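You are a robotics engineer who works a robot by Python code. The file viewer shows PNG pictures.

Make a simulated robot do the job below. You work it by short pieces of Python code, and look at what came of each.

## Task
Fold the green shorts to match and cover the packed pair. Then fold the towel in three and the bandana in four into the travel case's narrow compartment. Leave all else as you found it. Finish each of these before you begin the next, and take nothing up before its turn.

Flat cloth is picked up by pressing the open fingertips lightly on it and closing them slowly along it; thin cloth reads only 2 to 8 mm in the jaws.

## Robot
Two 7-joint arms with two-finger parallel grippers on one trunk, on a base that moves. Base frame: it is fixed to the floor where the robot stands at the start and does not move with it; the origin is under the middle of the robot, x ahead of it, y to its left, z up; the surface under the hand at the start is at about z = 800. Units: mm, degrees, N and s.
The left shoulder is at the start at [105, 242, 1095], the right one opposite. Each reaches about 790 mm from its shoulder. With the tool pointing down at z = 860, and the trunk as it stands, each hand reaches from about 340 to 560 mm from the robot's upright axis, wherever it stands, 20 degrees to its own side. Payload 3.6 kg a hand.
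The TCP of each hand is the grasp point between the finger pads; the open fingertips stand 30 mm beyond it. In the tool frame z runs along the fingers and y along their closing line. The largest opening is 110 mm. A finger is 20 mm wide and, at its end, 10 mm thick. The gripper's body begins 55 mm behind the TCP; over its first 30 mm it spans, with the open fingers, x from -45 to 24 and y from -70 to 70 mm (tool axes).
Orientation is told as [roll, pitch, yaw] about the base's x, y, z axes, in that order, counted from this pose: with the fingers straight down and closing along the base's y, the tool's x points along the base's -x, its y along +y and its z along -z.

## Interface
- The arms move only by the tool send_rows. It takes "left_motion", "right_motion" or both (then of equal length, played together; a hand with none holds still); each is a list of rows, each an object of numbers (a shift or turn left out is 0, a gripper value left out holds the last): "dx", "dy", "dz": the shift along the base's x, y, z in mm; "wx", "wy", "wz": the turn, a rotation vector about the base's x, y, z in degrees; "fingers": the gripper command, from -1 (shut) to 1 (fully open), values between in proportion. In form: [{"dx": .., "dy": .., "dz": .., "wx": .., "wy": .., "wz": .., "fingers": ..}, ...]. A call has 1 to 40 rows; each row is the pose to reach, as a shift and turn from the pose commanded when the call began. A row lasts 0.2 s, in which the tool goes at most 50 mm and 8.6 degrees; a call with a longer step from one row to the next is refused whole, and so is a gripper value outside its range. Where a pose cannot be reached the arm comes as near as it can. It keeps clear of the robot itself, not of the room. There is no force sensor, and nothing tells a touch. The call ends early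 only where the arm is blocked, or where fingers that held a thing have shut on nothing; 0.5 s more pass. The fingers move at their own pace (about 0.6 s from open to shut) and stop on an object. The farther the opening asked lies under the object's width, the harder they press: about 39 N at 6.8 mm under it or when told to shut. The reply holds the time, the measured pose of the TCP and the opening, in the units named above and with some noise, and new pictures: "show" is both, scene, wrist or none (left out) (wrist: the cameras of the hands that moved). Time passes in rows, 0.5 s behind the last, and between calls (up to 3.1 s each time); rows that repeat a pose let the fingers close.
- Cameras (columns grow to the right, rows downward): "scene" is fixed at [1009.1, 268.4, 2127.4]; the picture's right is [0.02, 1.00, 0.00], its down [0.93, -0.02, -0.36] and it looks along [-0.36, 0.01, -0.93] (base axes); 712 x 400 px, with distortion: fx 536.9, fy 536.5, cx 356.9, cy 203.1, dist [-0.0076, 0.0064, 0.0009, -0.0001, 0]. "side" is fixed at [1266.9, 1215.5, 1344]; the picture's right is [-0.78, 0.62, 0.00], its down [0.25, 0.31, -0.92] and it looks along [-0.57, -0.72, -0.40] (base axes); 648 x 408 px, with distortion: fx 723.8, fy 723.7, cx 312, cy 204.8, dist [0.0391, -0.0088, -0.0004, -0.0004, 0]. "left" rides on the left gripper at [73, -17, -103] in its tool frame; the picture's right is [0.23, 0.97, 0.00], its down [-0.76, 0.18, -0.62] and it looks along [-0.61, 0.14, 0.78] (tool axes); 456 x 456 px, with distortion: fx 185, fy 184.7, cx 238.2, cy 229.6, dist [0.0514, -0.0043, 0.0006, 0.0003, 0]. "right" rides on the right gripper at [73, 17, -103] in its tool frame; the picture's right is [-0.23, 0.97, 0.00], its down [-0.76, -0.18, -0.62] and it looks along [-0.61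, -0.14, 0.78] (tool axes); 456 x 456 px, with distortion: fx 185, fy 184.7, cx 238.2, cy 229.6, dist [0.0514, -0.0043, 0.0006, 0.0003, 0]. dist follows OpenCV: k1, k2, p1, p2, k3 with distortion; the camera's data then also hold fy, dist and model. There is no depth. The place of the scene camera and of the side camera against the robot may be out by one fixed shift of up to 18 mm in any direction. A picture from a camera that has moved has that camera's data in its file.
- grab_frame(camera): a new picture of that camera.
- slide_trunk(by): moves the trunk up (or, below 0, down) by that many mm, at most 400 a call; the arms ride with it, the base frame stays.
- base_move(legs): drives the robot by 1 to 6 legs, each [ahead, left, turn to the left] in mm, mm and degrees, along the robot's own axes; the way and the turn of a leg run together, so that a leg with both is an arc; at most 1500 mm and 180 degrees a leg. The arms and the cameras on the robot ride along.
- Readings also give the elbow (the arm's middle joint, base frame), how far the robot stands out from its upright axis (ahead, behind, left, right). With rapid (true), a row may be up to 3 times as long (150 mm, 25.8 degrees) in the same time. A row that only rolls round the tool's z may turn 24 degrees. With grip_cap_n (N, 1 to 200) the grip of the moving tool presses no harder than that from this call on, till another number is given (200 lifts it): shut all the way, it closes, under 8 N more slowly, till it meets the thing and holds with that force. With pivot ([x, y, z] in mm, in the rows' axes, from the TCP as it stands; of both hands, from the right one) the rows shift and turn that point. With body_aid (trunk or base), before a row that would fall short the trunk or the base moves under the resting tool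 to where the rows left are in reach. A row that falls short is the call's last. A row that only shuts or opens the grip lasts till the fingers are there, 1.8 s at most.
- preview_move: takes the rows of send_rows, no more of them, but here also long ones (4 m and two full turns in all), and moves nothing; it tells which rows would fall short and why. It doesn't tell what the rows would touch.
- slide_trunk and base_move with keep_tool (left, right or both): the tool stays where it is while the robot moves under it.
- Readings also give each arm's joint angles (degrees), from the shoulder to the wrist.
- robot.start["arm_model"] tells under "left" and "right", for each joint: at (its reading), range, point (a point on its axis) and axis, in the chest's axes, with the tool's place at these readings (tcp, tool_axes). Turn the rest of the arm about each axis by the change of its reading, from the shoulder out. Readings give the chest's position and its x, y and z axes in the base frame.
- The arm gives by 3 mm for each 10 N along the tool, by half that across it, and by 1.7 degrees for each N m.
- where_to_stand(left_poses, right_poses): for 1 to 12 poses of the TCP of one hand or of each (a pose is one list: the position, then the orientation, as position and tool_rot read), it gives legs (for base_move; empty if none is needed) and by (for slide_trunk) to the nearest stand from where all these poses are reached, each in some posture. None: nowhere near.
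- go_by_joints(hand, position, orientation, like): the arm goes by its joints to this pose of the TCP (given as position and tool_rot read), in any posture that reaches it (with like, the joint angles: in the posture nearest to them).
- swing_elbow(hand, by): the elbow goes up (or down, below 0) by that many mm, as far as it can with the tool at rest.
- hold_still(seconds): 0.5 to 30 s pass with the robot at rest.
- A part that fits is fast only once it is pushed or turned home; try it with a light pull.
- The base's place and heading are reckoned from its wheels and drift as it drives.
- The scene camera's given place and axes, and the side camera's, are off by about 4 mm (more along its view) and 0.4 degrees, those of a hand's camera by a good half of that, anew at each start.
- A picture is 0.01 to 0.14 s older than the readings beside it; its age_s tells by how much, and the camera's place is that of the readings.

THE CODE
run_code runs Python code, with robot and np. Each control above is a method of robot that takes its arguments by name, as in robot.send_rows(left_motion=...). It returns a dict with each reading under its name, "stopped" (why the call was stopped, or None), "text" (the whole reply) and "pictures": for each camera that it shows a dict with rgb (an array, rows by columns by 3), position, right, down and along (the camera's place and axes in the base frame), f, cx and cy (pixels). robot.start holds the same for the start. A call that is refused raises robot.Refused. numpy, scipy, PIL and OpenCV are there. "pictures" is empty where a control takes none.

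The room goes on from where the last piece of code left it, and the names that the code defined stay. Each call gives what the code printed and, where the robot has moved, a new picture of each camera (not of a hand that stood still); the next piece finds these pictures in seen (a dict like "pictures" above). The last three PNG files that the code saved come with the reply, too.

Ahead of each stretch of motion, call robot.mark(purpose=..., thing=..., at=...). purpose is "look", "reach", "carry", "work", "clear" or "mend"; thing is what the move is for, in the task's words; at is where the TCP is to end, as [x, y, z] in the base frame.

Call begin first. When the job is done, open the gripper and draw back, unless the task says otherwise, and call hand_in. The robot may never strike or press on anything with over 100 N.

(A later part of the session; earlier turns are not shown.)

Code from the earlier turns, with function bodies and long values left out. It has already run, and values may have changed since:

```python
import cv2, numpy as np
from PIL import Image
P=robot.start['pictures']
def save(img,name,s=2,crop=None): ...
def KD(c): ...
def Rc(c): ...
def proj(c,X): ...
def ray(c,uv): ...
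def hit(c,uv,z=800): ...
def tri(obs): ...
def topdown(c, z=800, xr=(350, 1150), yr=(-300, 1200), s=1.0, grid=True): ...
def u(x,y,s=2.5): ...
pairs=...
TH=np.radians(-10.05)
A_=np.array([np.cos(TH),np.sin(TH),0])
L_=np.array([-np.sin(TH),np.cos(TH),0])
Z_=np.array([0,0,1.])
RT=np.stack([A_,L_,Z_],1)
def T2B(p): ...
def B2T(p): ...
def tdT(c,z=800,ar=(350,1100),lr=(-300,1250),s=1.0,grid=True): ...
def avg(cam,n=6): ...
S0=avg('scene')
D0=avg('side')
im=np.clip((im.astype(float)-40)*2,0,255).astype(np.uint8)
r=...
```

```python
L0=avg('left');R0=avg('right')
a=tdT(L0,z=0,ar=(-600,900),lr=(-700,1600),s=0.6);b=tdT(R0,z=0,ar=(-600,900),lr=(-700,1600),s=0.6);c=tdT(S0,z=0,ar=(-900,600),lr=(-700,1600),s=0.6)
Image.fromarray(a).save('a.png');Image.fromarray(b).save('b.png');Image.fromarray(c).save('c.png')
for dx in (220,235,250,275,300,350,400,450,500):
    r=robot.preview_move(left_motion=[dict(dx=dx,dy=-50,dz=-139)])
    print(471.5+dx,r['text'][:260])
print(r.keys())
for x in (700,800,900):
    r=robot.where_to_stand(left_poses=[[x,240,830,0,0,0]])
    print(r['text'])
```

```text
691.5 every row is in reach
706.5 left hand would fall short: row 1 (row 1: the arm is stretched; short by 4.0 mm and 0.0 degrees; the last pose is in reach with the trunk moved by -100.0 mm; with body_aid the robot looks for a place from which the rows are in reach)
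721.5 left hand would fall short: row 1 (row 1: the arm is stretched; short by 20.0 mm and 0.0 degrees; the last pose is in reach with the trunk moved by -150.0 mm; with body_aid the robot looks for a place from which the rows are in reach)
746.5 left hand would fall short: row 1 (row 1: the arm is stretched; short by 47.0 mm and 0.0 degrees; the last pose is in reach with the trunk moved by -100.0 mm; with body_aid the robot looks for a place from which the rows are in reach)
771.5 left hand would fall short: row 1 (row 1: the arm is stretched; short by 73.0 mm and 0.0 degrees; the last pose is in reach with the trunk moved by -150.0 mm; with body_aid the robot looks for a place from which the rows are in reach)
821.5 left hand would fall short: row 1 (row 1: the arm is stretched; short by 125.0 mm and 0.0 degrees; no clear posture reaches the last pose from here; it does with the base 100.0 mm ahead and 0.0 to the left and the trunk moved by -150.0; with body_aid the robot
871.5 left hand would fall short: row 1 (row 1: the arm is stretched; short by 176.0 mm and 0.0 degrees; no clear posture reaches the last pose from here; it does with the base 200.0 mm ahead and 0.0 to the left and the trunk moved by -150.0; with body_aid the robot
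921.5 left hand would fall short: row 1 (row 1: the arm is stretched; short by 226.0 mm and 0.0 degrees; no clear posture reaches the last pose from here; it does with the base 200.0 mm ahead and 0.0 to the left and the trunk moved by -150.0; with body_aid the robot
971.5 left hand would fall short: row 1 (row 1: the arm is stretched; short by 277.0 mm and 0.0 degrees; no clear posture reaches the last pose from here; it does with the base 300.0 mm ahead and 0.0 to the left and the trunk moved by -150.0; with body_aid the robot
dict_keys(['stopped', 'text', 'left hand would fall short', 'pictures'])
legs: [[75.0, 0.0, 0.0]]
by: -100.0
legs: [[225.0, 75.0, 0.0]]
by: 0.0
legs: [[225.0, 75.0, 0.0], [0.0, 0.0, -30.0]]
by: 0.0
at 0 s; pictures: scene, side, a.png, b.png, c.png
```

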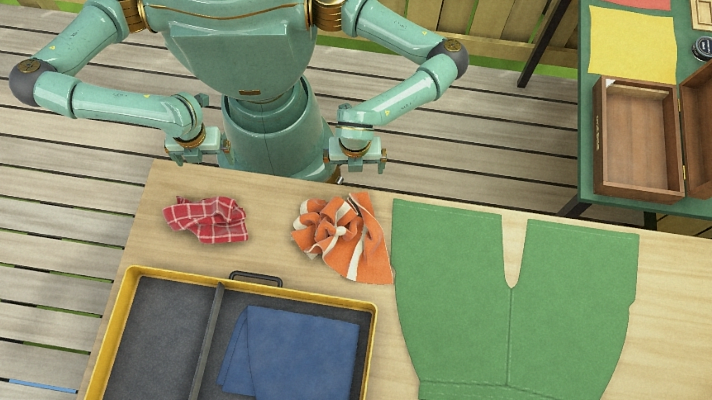

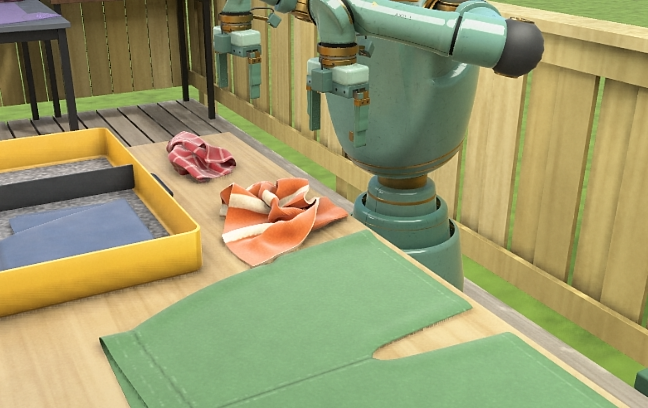

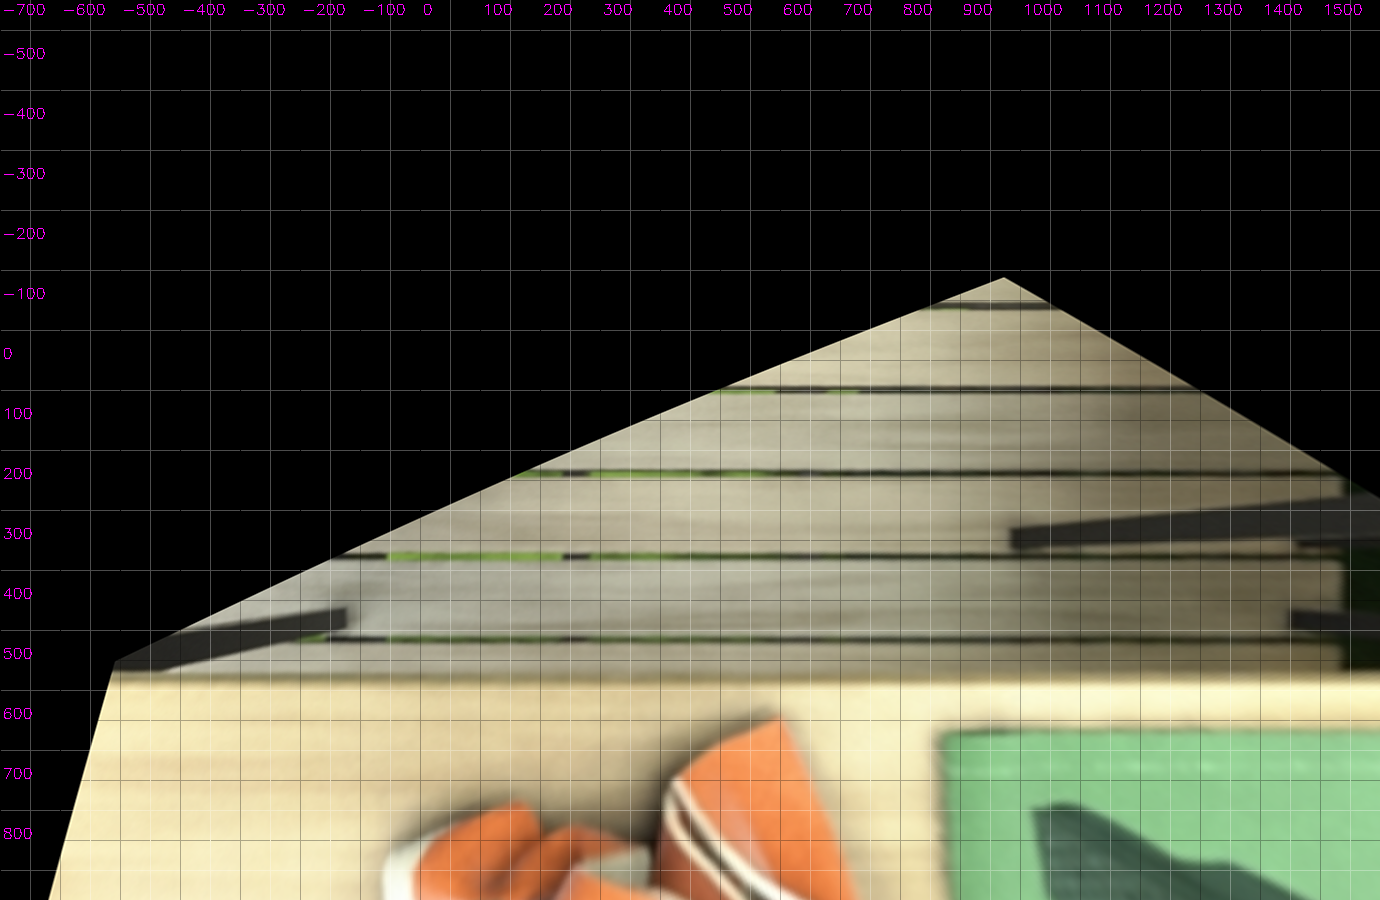

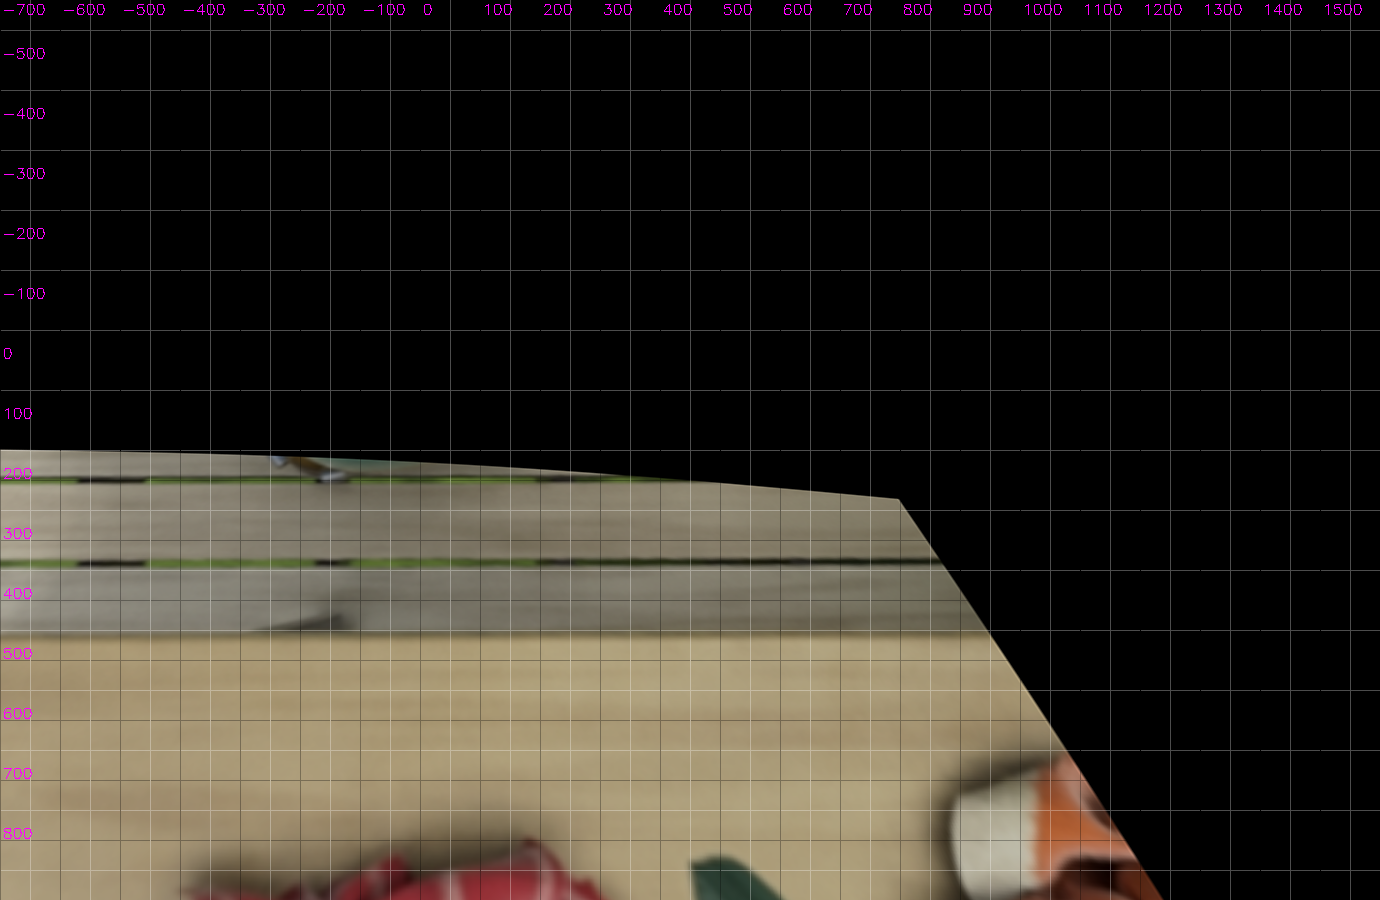

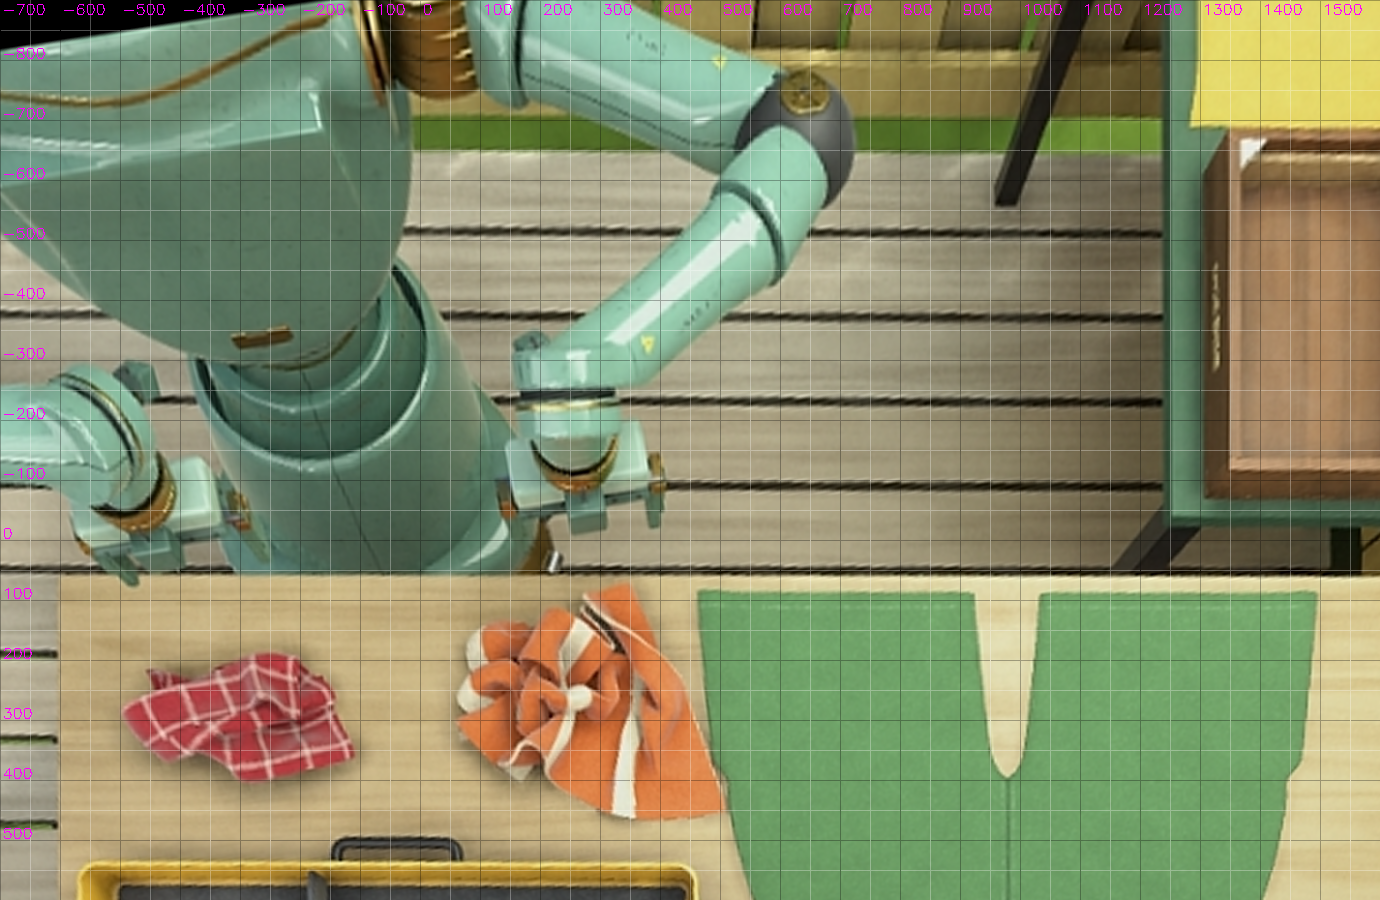

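```python
ar=(350,650);lr=(-260,800)
ims=[tdT(c,z=800,ar=ar,lr=lr,s=1.7) for c in (S0,L0,R0)]
Image.fromarray(np.vstack(ims)).save('a.png')
save(L0['rgb'],'b.png',4,(0,80,456,330))
save(R0['rgb'],'c.png',4,(50,80,456,280))
```

```text
at 0 s; pictures: a.png, b.png, c.png
```

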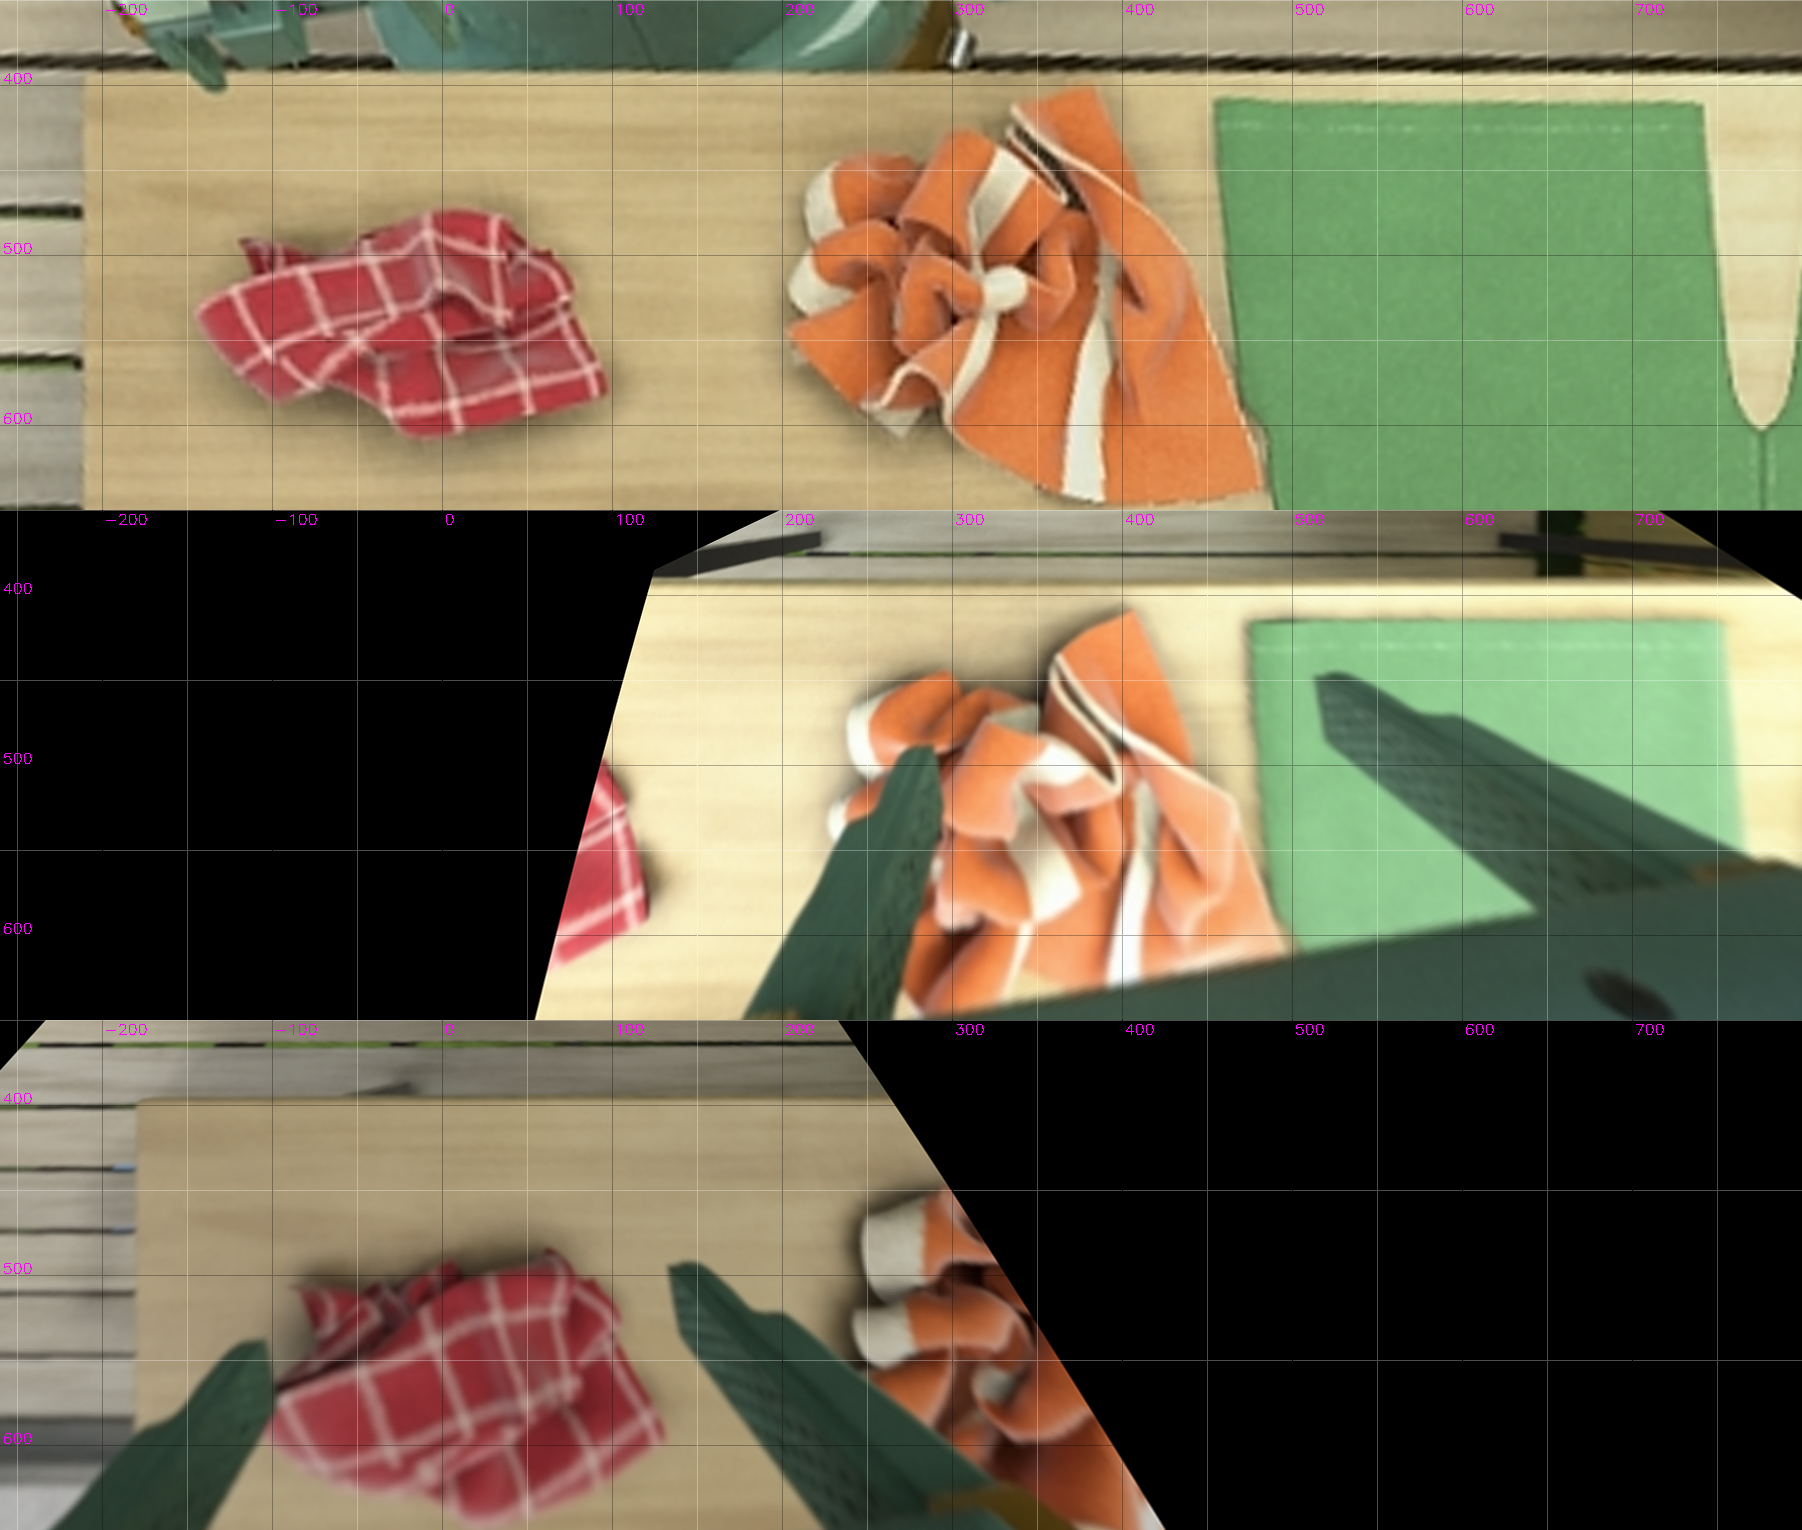

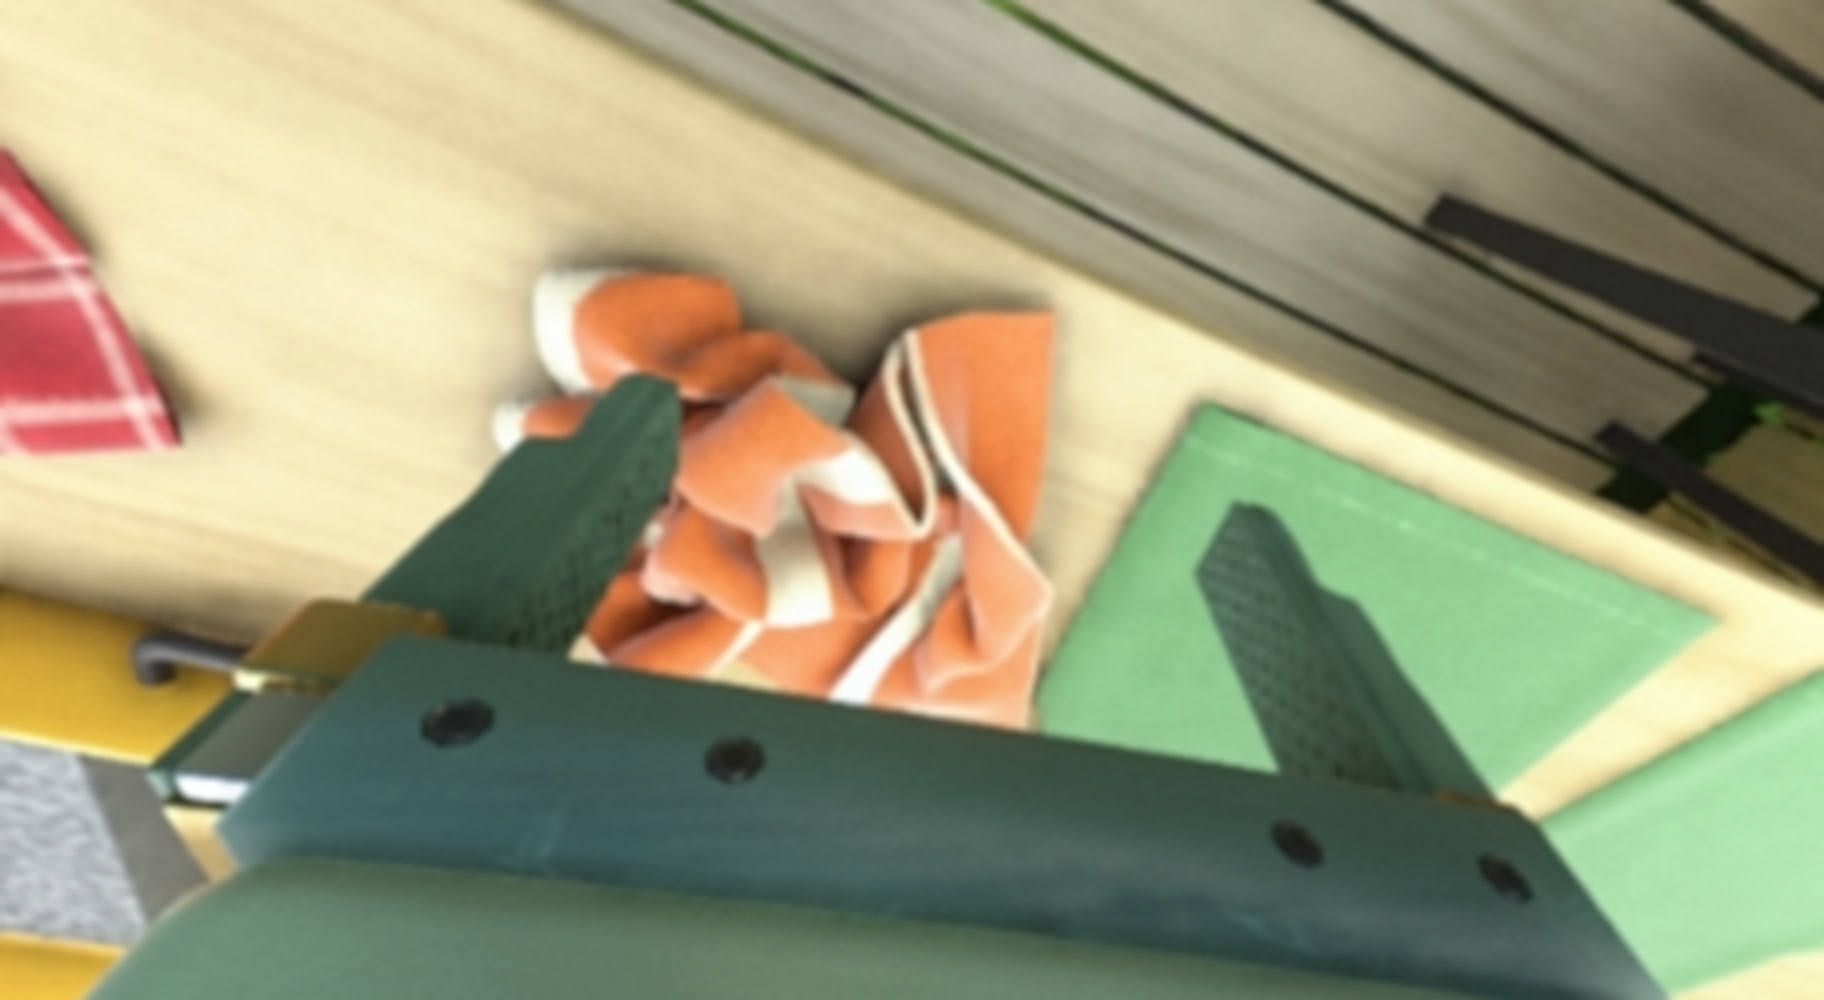

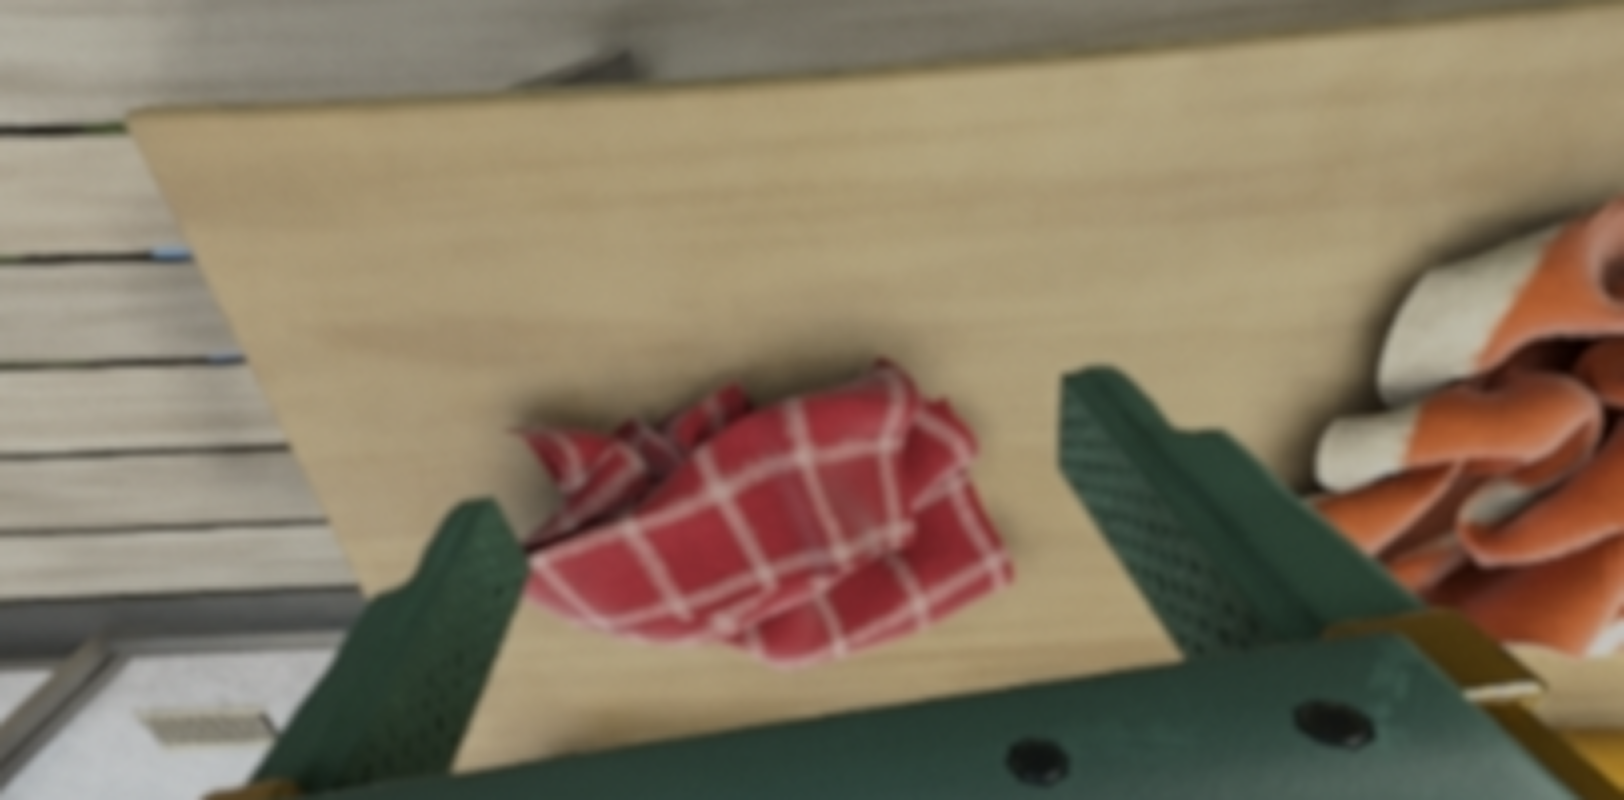

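```python
from scipy.spatial.transform import Rotation as Rot
from scipy.optimize import least_squares
R0T=np.diag([-1.,1,-1])
def rpy2R(rpy): return Rot.from_euler('xyz',rpy,degrees=True).as_matrix()@R0T
def R2rpy(R): return Rot.from_matrix(R@R0T.T).as_euler('xyz',degrees=True)
st=robot.start
def tips(st,h):
    R=rpy2R(st[h+'_tool_rot']);p=np.array(st[h+'_position']);w=st[h+'_width']/2+5
    return [p+R@np.array([0,s*w,30]) for s in (-1,1)]
def marks(c,pts,crop,s=6):
    im=cv2.resize(c['rgb'][crop[1]:crop[3],crop[0]:crop[2]],None,fx=s,fy=s,interpolation=cv2.INTER_CUBIC)
    for q in proj(c,pts):
        cv2.drawMarker(im,(int((q[0]-crop[0]+.5)*s),int((q[1]-crop[1]+.5)*s)),(255,0,255),0,14,1)
    return im
pts=tips(st,'left')+tips(st,'right')
Image.fromarray(marks(S0,pts,(150,110,410,200),7)).save('a.png')
Image.fromarray(marks(D0,pts,(190,20,400,170),8)).save('b.png')
print(proj(S0,pts),proj(D0,pts))
```

```text
[[337.07644007 174.05485885]
 [386.55859081 173.03899647]
 [190.42887077 165.18587559]
 [240.20586581 164.28675617]] [[316.05190425 134.04209027]
 [360.33508534 150.85326014]
 [223.50552008  87.6786047 ]
 [254.78858099  99.35509762]]
at 0 s; pictures: a.png, b.png
```

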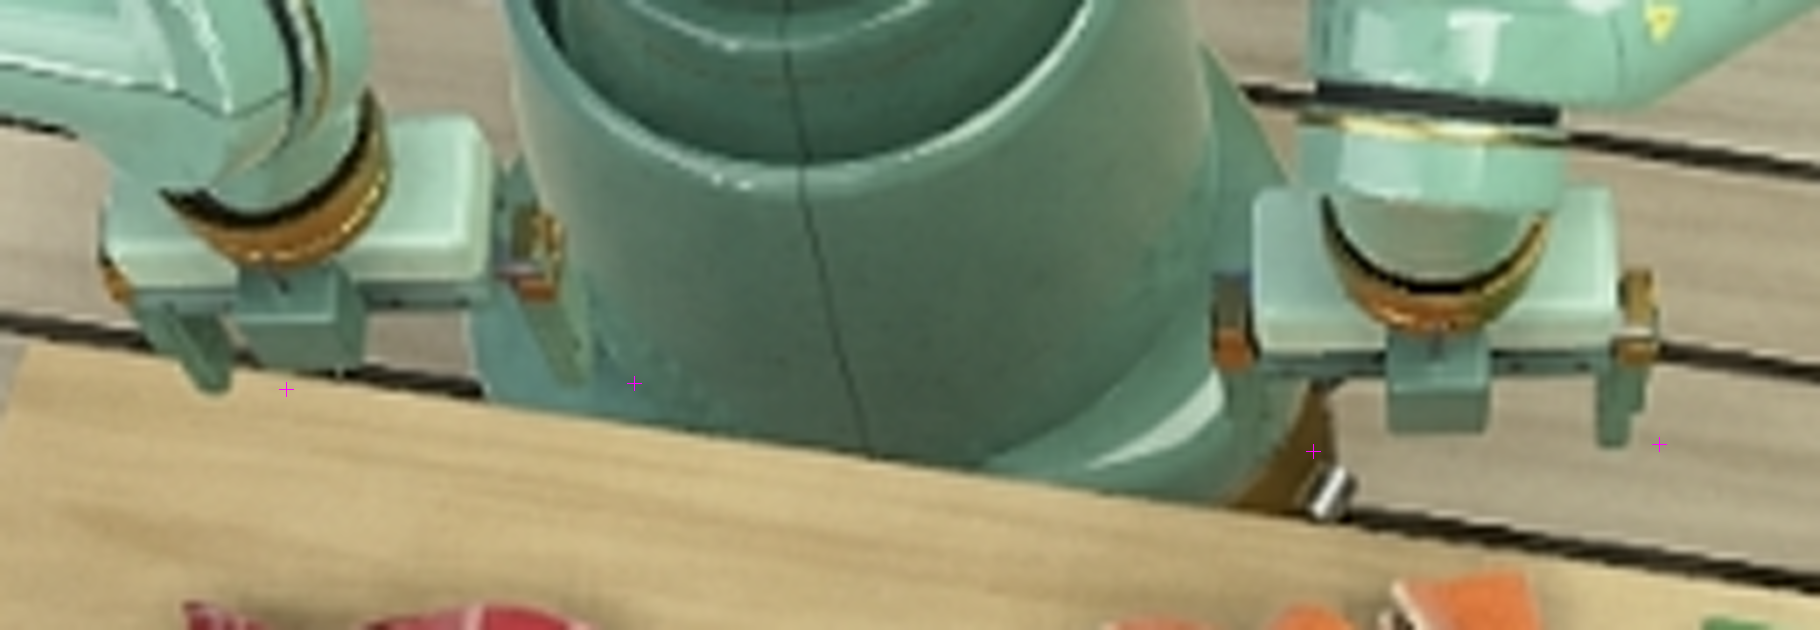

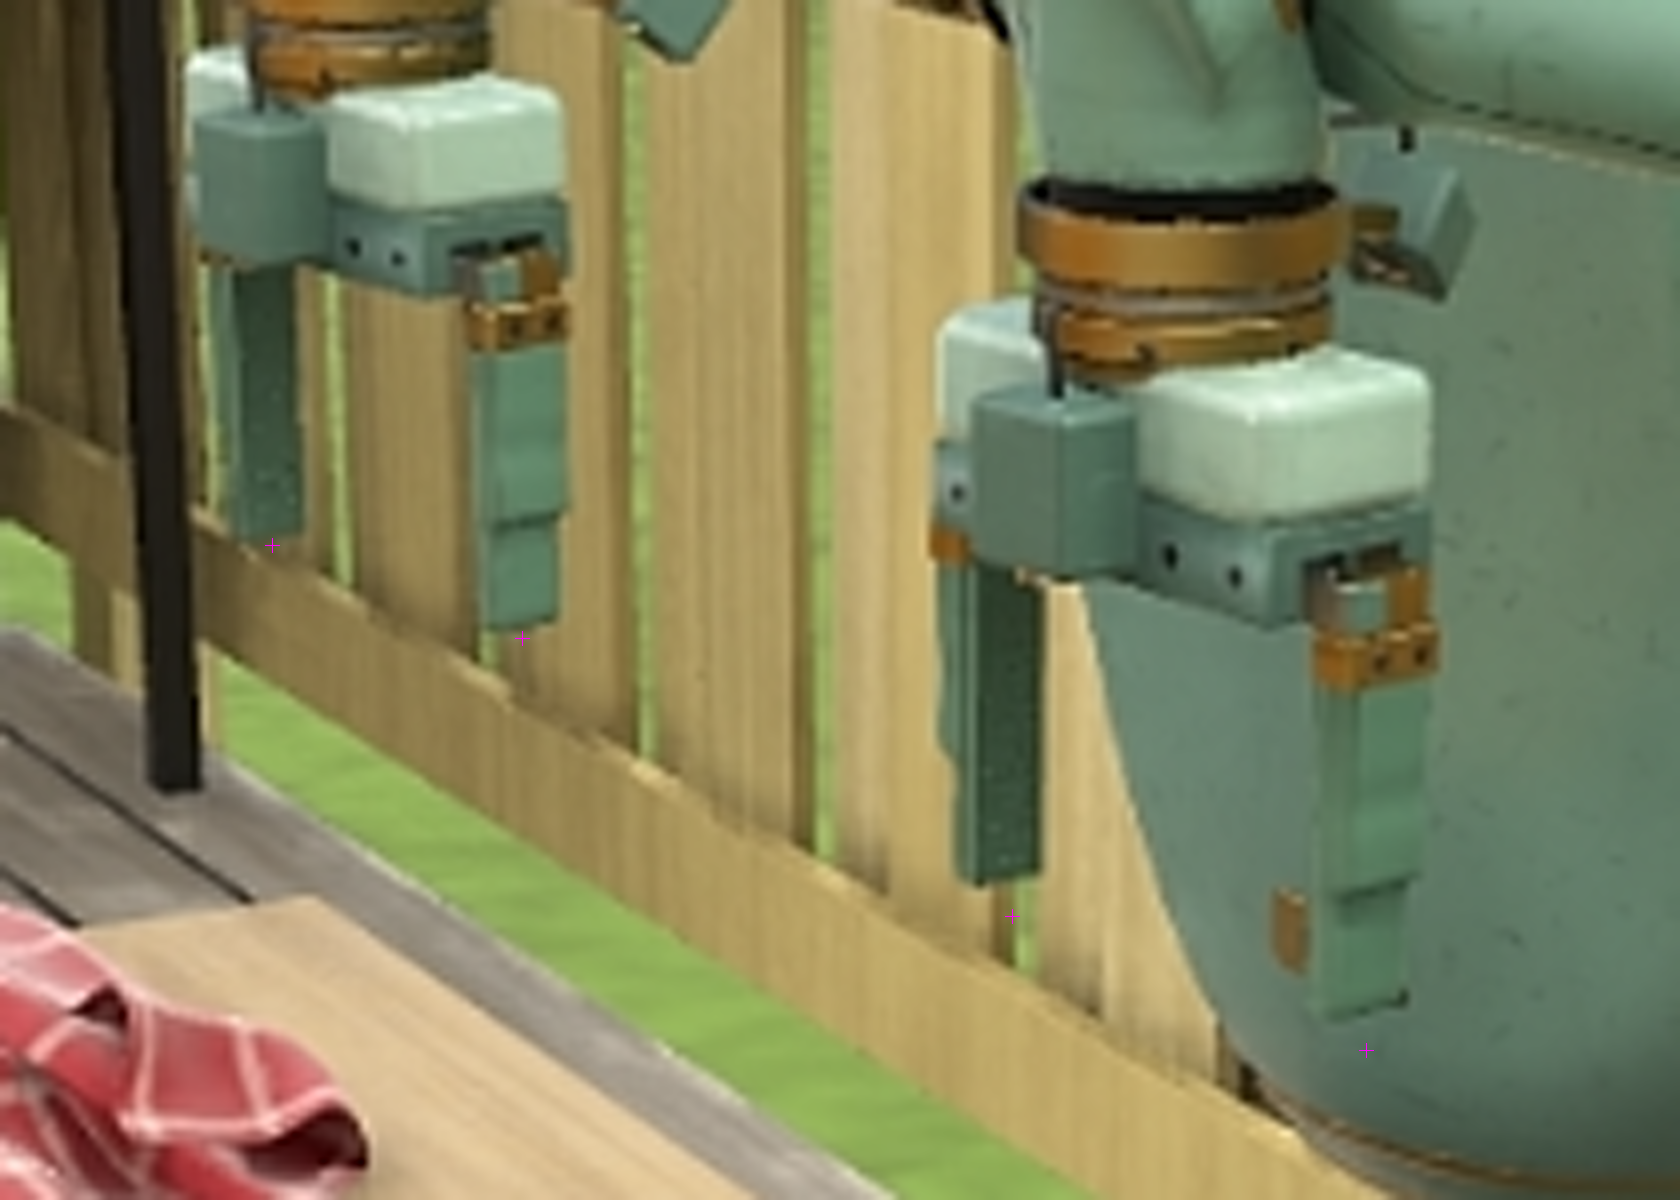

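```python
def cu(x,y,ox,oy,s): return ((x+.5)/s-.5+ox,(y+.5)/s-.5+oy)
def adj(c,dp,dr):
    c=dict(c);Rm=Rot.from_rotvec(dr,degrees=True).as_matrix()
    c['position']=c['position']+dp
    for k in ('right','down','along'): c[k]=Rm@c[k]
    return c
Ss=lambda x,y:('S',cu(x,y,150,110,7));Ds=lambda x,y:('D',cu(x,y,190,20,8))
Ls=lambda x,y:('L',cu(x,y,0,80,4));Rs=lambda x,y:('R',cu(x,y,50,80,4))
tipobs=[('left',0,[Ss(1255,443),Ds(996,877)]),('left',1,[Ss(1612,437),Ds(1358,1006)]),('right',0,[Ss(215,382),Ds(264,537)]),('right',1,[Ss(573,375),Ds(516,622)])]
feats=[([('S',u(984,497)),('D',u(920,574)),Ls(1203,401)],4,3),([('S',u(1255,537)),('D',u(1181,769)),Ls(1720,622)],3,2),([('S',u(919,481)),('D',u(870,539)),Ls(1053,312)],4,6),
([('S',u(386,397)),Ds(308,896),Rs(128,112)],0,.5),([('S',u(621,600)),Ls(182,443),Rs(1015,580)],5,10),([('S',u(1278,721)),('D',u(931,890))],3,2),([('S',u(981,710)),('D',u(633,667))],3,3),([('S',u(1321,547)),('D',u(1272,830))],3,2)]
X0=[hit(S0,f[0][0][1])[0] for f in feats]
def cams(p):
    return {'S':adj(S0,p[0:3]+p[3:6],p[6:9]),'D':adj(D0,p[0:3]+p[9:12],p[12:15]),'L':adj(L0,p[15:18]+p[27:30],p[18:21]),'R':adj(R0,p[21:24]+p[30:33],p[24:27])}
sig=np.r_[[10]*3,[3]*3,[.3]*3,[3]*3,[.3]*3,[1.5]*3,[.3]*3,[1.5]*3,[.3]*3,[2]*6,5]
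def res(p):
    C=cams(p);r=list(p[:34]/sig)
    for h,i,ob in tipobs:
        X=tips(st,h)[i]+(p[27:30] if h=='left' else p[30:33])
        for k,uv in ob: r+=list((proj(C[k],X)[0]-uv)/.7)
    for j,(ob,dz,sz) in enumerate(feats):
        X=p[34+3*j:37+3*j]
        for k,uv in ob: r+=list((proj(C[k],X)[0]-uv)/.7)
        r.append((X[2]-800-p[33]-dz)/sz)
    return np.array(r)
sol=least_squares(res,np.r_[np.zeros(34),np.ravel(X0)])
pc=sol.x;print(pc[:34].round(2),sol.cost);print(B2T(pc[34:].reshape(-1,3)).round(1))
def fixS(c): return adj(c,pc[0:3]+pc[3:6],pc[6:9])
def fixD(c): return adj(c,pc[0:3]+pc[9:12],pc[12:15])
S1=fixS(S0);D1=fixD(D0)
Image.fromarray(tdT(S1,z=800,s=1.3,ar=(350,1050),lr=(-250,1200))).save('a.png')
Image.fromarray(tdT(D1,z=800,s=1.3,ar=(350,1050),lr=(-250,1200))).save('b.png')
```

```text
[ -3.43   6.42 -12.06  -1.53   1.86  -1.61   0.39  -0.14  -0.21   1.22
  -1.29   0.53  -0.2    0.14   0.1   -1.86  -0.2    1.25  -0.08   0.17
   0.06  -0.62  -0.83  -0.09  -0.3    0.24   0.13   0.39   0.08   2.57
  -0.26  -0.34  -1.93  -0.99] 19.532039254292
[[ 411.9  474.   804.8]
 [ 414.6  756.2  801.1]
 [ 406.5  404.7  803.9]
 [ 395.8 -180.6  799. ]
 [ 583.2  124.6  808.8]
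 [ 604.   790.2  803.1]
 [ 636.8  499.2  801.6]
 [ 413.6  827.   801.2]]
at 0 s; pictures: a.png, b.png
```

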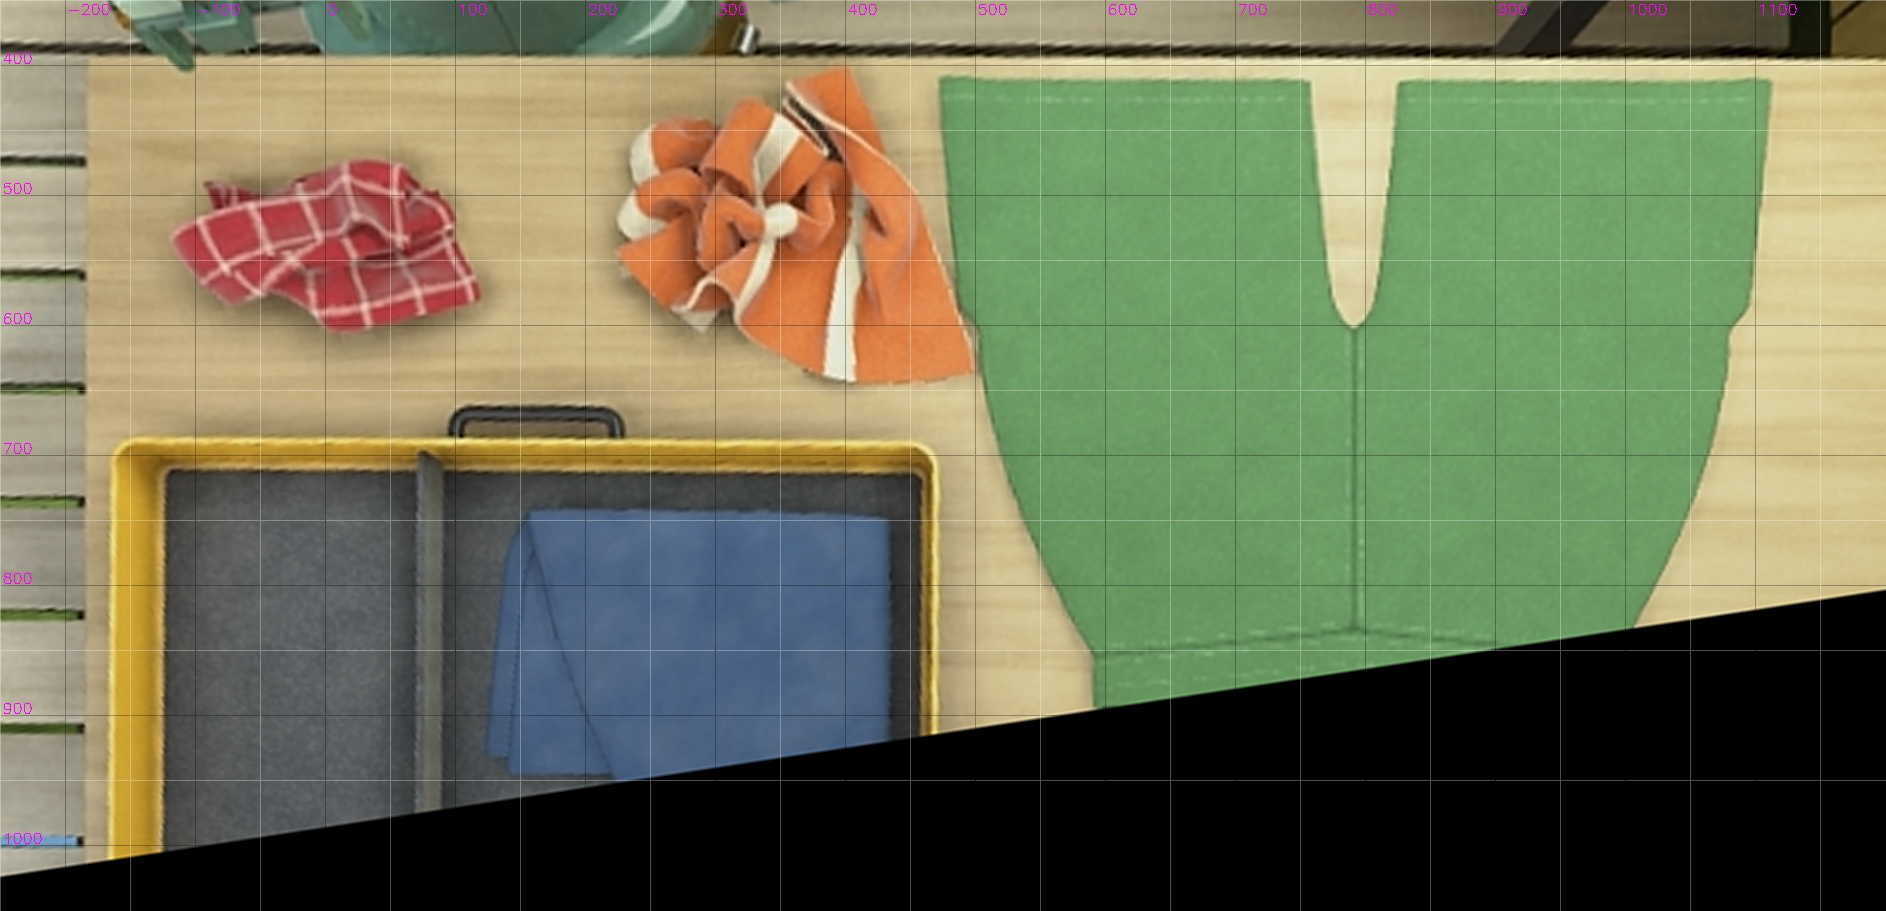

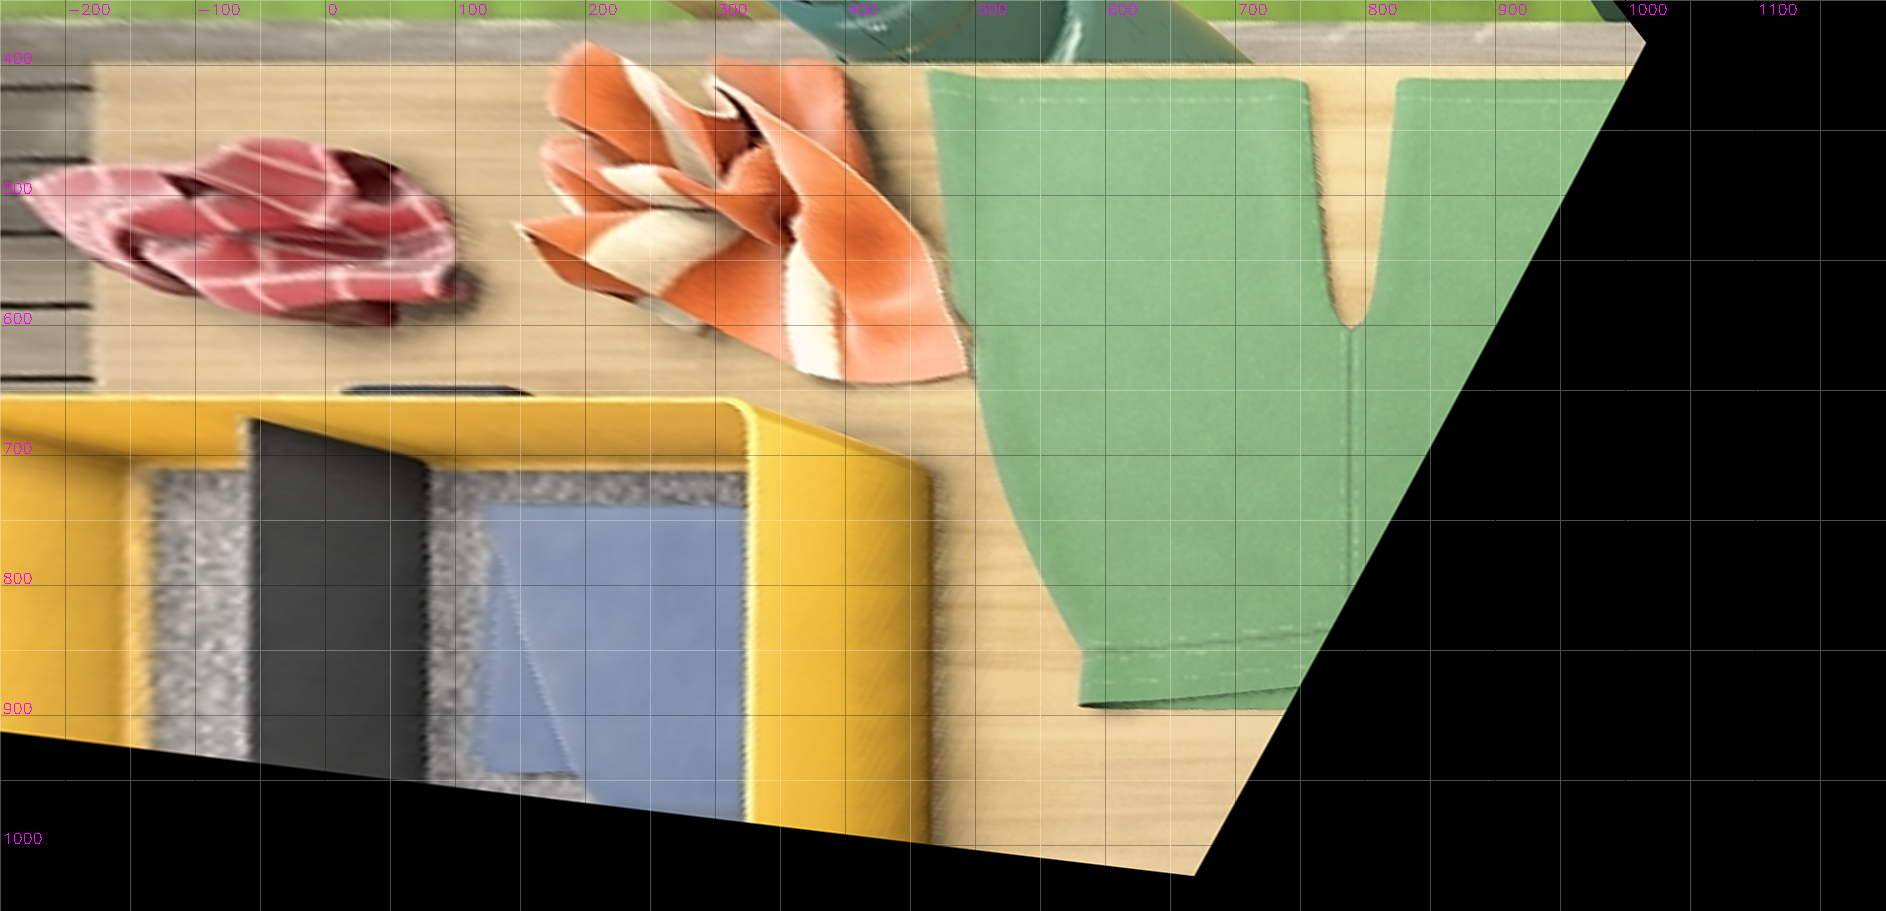

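```python
AM=st['arm_model']
def rotm(ax,deg): return Rot.from_rotvec(np.asarray(ax)/np.linalg.norm(ax)*np.radians(deg)).as_matrix()
def fk(h,q):
    m=AM[h];R=np.eye(3);t=np.zeros(3);pts=[];axs=[]
    for i in range(7):
        p=R@np.array(m['point'][i])+t;a=R@np.array(m['axis'][i]);pts.append(p);axs.append(a)
        Ri=rotm(a,q[i]-m['at'][i]);R=Ri@R;t=Ri@(t-p)+p
    return R@np.array(m['tcp'])+t,R@np.array(m['tool_axes']).T,np.array(pts),np.array(axs)
CH_p=np.array([88.6,0,1099.]);CH_R=np.array(st['chest axes']).T
for h in ('left','right'):
    p,R,pts,axs=fk(h,AM[h]['at']);print(CH_R@p+CH_p,(CH_R@pts.T).T[[1,3,5,6]]+CH_p, R2rpy(CH_R@R))
    print(np.linalg.norm(pts[3]-pts[1]),np.linalg.norm(pts[5]-pts[3]),np.linalg.norm(p-pts[5]))
save(S0['rgb'],'a.png',5,(560,0,712,240))
def hitT(c,uv,axis,val):
    d=B2T(ray(c,uv));o=B2T(c['position']);return o+d*((val-o[axis])/d[:,axis])[:,None]
for z in (800,860,880,900): print(z,hitT(S1,[u(1700,215),u(1712,490),u(1506,190),u(1504,458),u(1484,485),u(1447,497)],2,z).round(0).tolist())
h0=hitT(S1,[u(1700,215)],2,880)[0]
print(hitT(S1,[u(1700,215),u(1778,155)],0,h0[0]))
```

```text
[473.455   291.39656 969.42174] [[ 107.2984   241.60002 1094.6082 ]
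 [ 282.13666  501.40537 1106.89668]
 [ 474.33046  291.41504 1159.46214]
 [ 474.05278  291.40969 1104.45096]] [0.00837304 0.2529311  0.13827472]
313.3909698762873 289.4763030025083 190.03560192763882
[447.5647  -62.30293 981.04029] [[ 107.37178 -241.79999 1094.53564]
 [ 385.75612 -342.98344 1196.8391 ]
 [ 446.4757   -61.0845  1171.04631]
 [ 446.70748  -61.48984 1116.01351]] [-0.37883737 -0.34275797  0.13981361]
313.3638460320526 289.5133502966659 190.00623673974493
800 [[-64.0, 1247.0, 800.0], [284.0, 1237.0, 800.0], [-63.0, 1025.0, 800.0], [281.0, 1018.0, 800.0], [316.0, 996.0, 800.0], [336.0, 957.0, 800.0]]
860 [[-18.0, 1210.0, 860.0], [314.0, 1201.0, 860.0], [-17.0, 998.0, 860.0], [311.0, 992.0, 860.0], [344.0, 971.0, 860.0], [363.0, 934.0, 860.0]]
880 [[-3.0, 1198.0, 880.0], [324.0, 1189.0, 880.0], [-2.0, 989.0, 880.0], [321.0, 983.0, 880.0], [354.0, 963.0, 880.0], [373.0, 926.0, 880.0]]
900 [[12.0, 1186.0, 900.0], [334.0, 1177.0, 900.0], [13.0, 981.0, 900.0], [331.0, 974.0, 900.0], [363.0, 954.0, 900.0], [382.0, 918.0, 900.0]]
[[  -2.88705732 1197.97162852  880.        ]
 [  -2.88705732 1213.28007942  990.96176447]]
at 0 s; pictures: a.png
```

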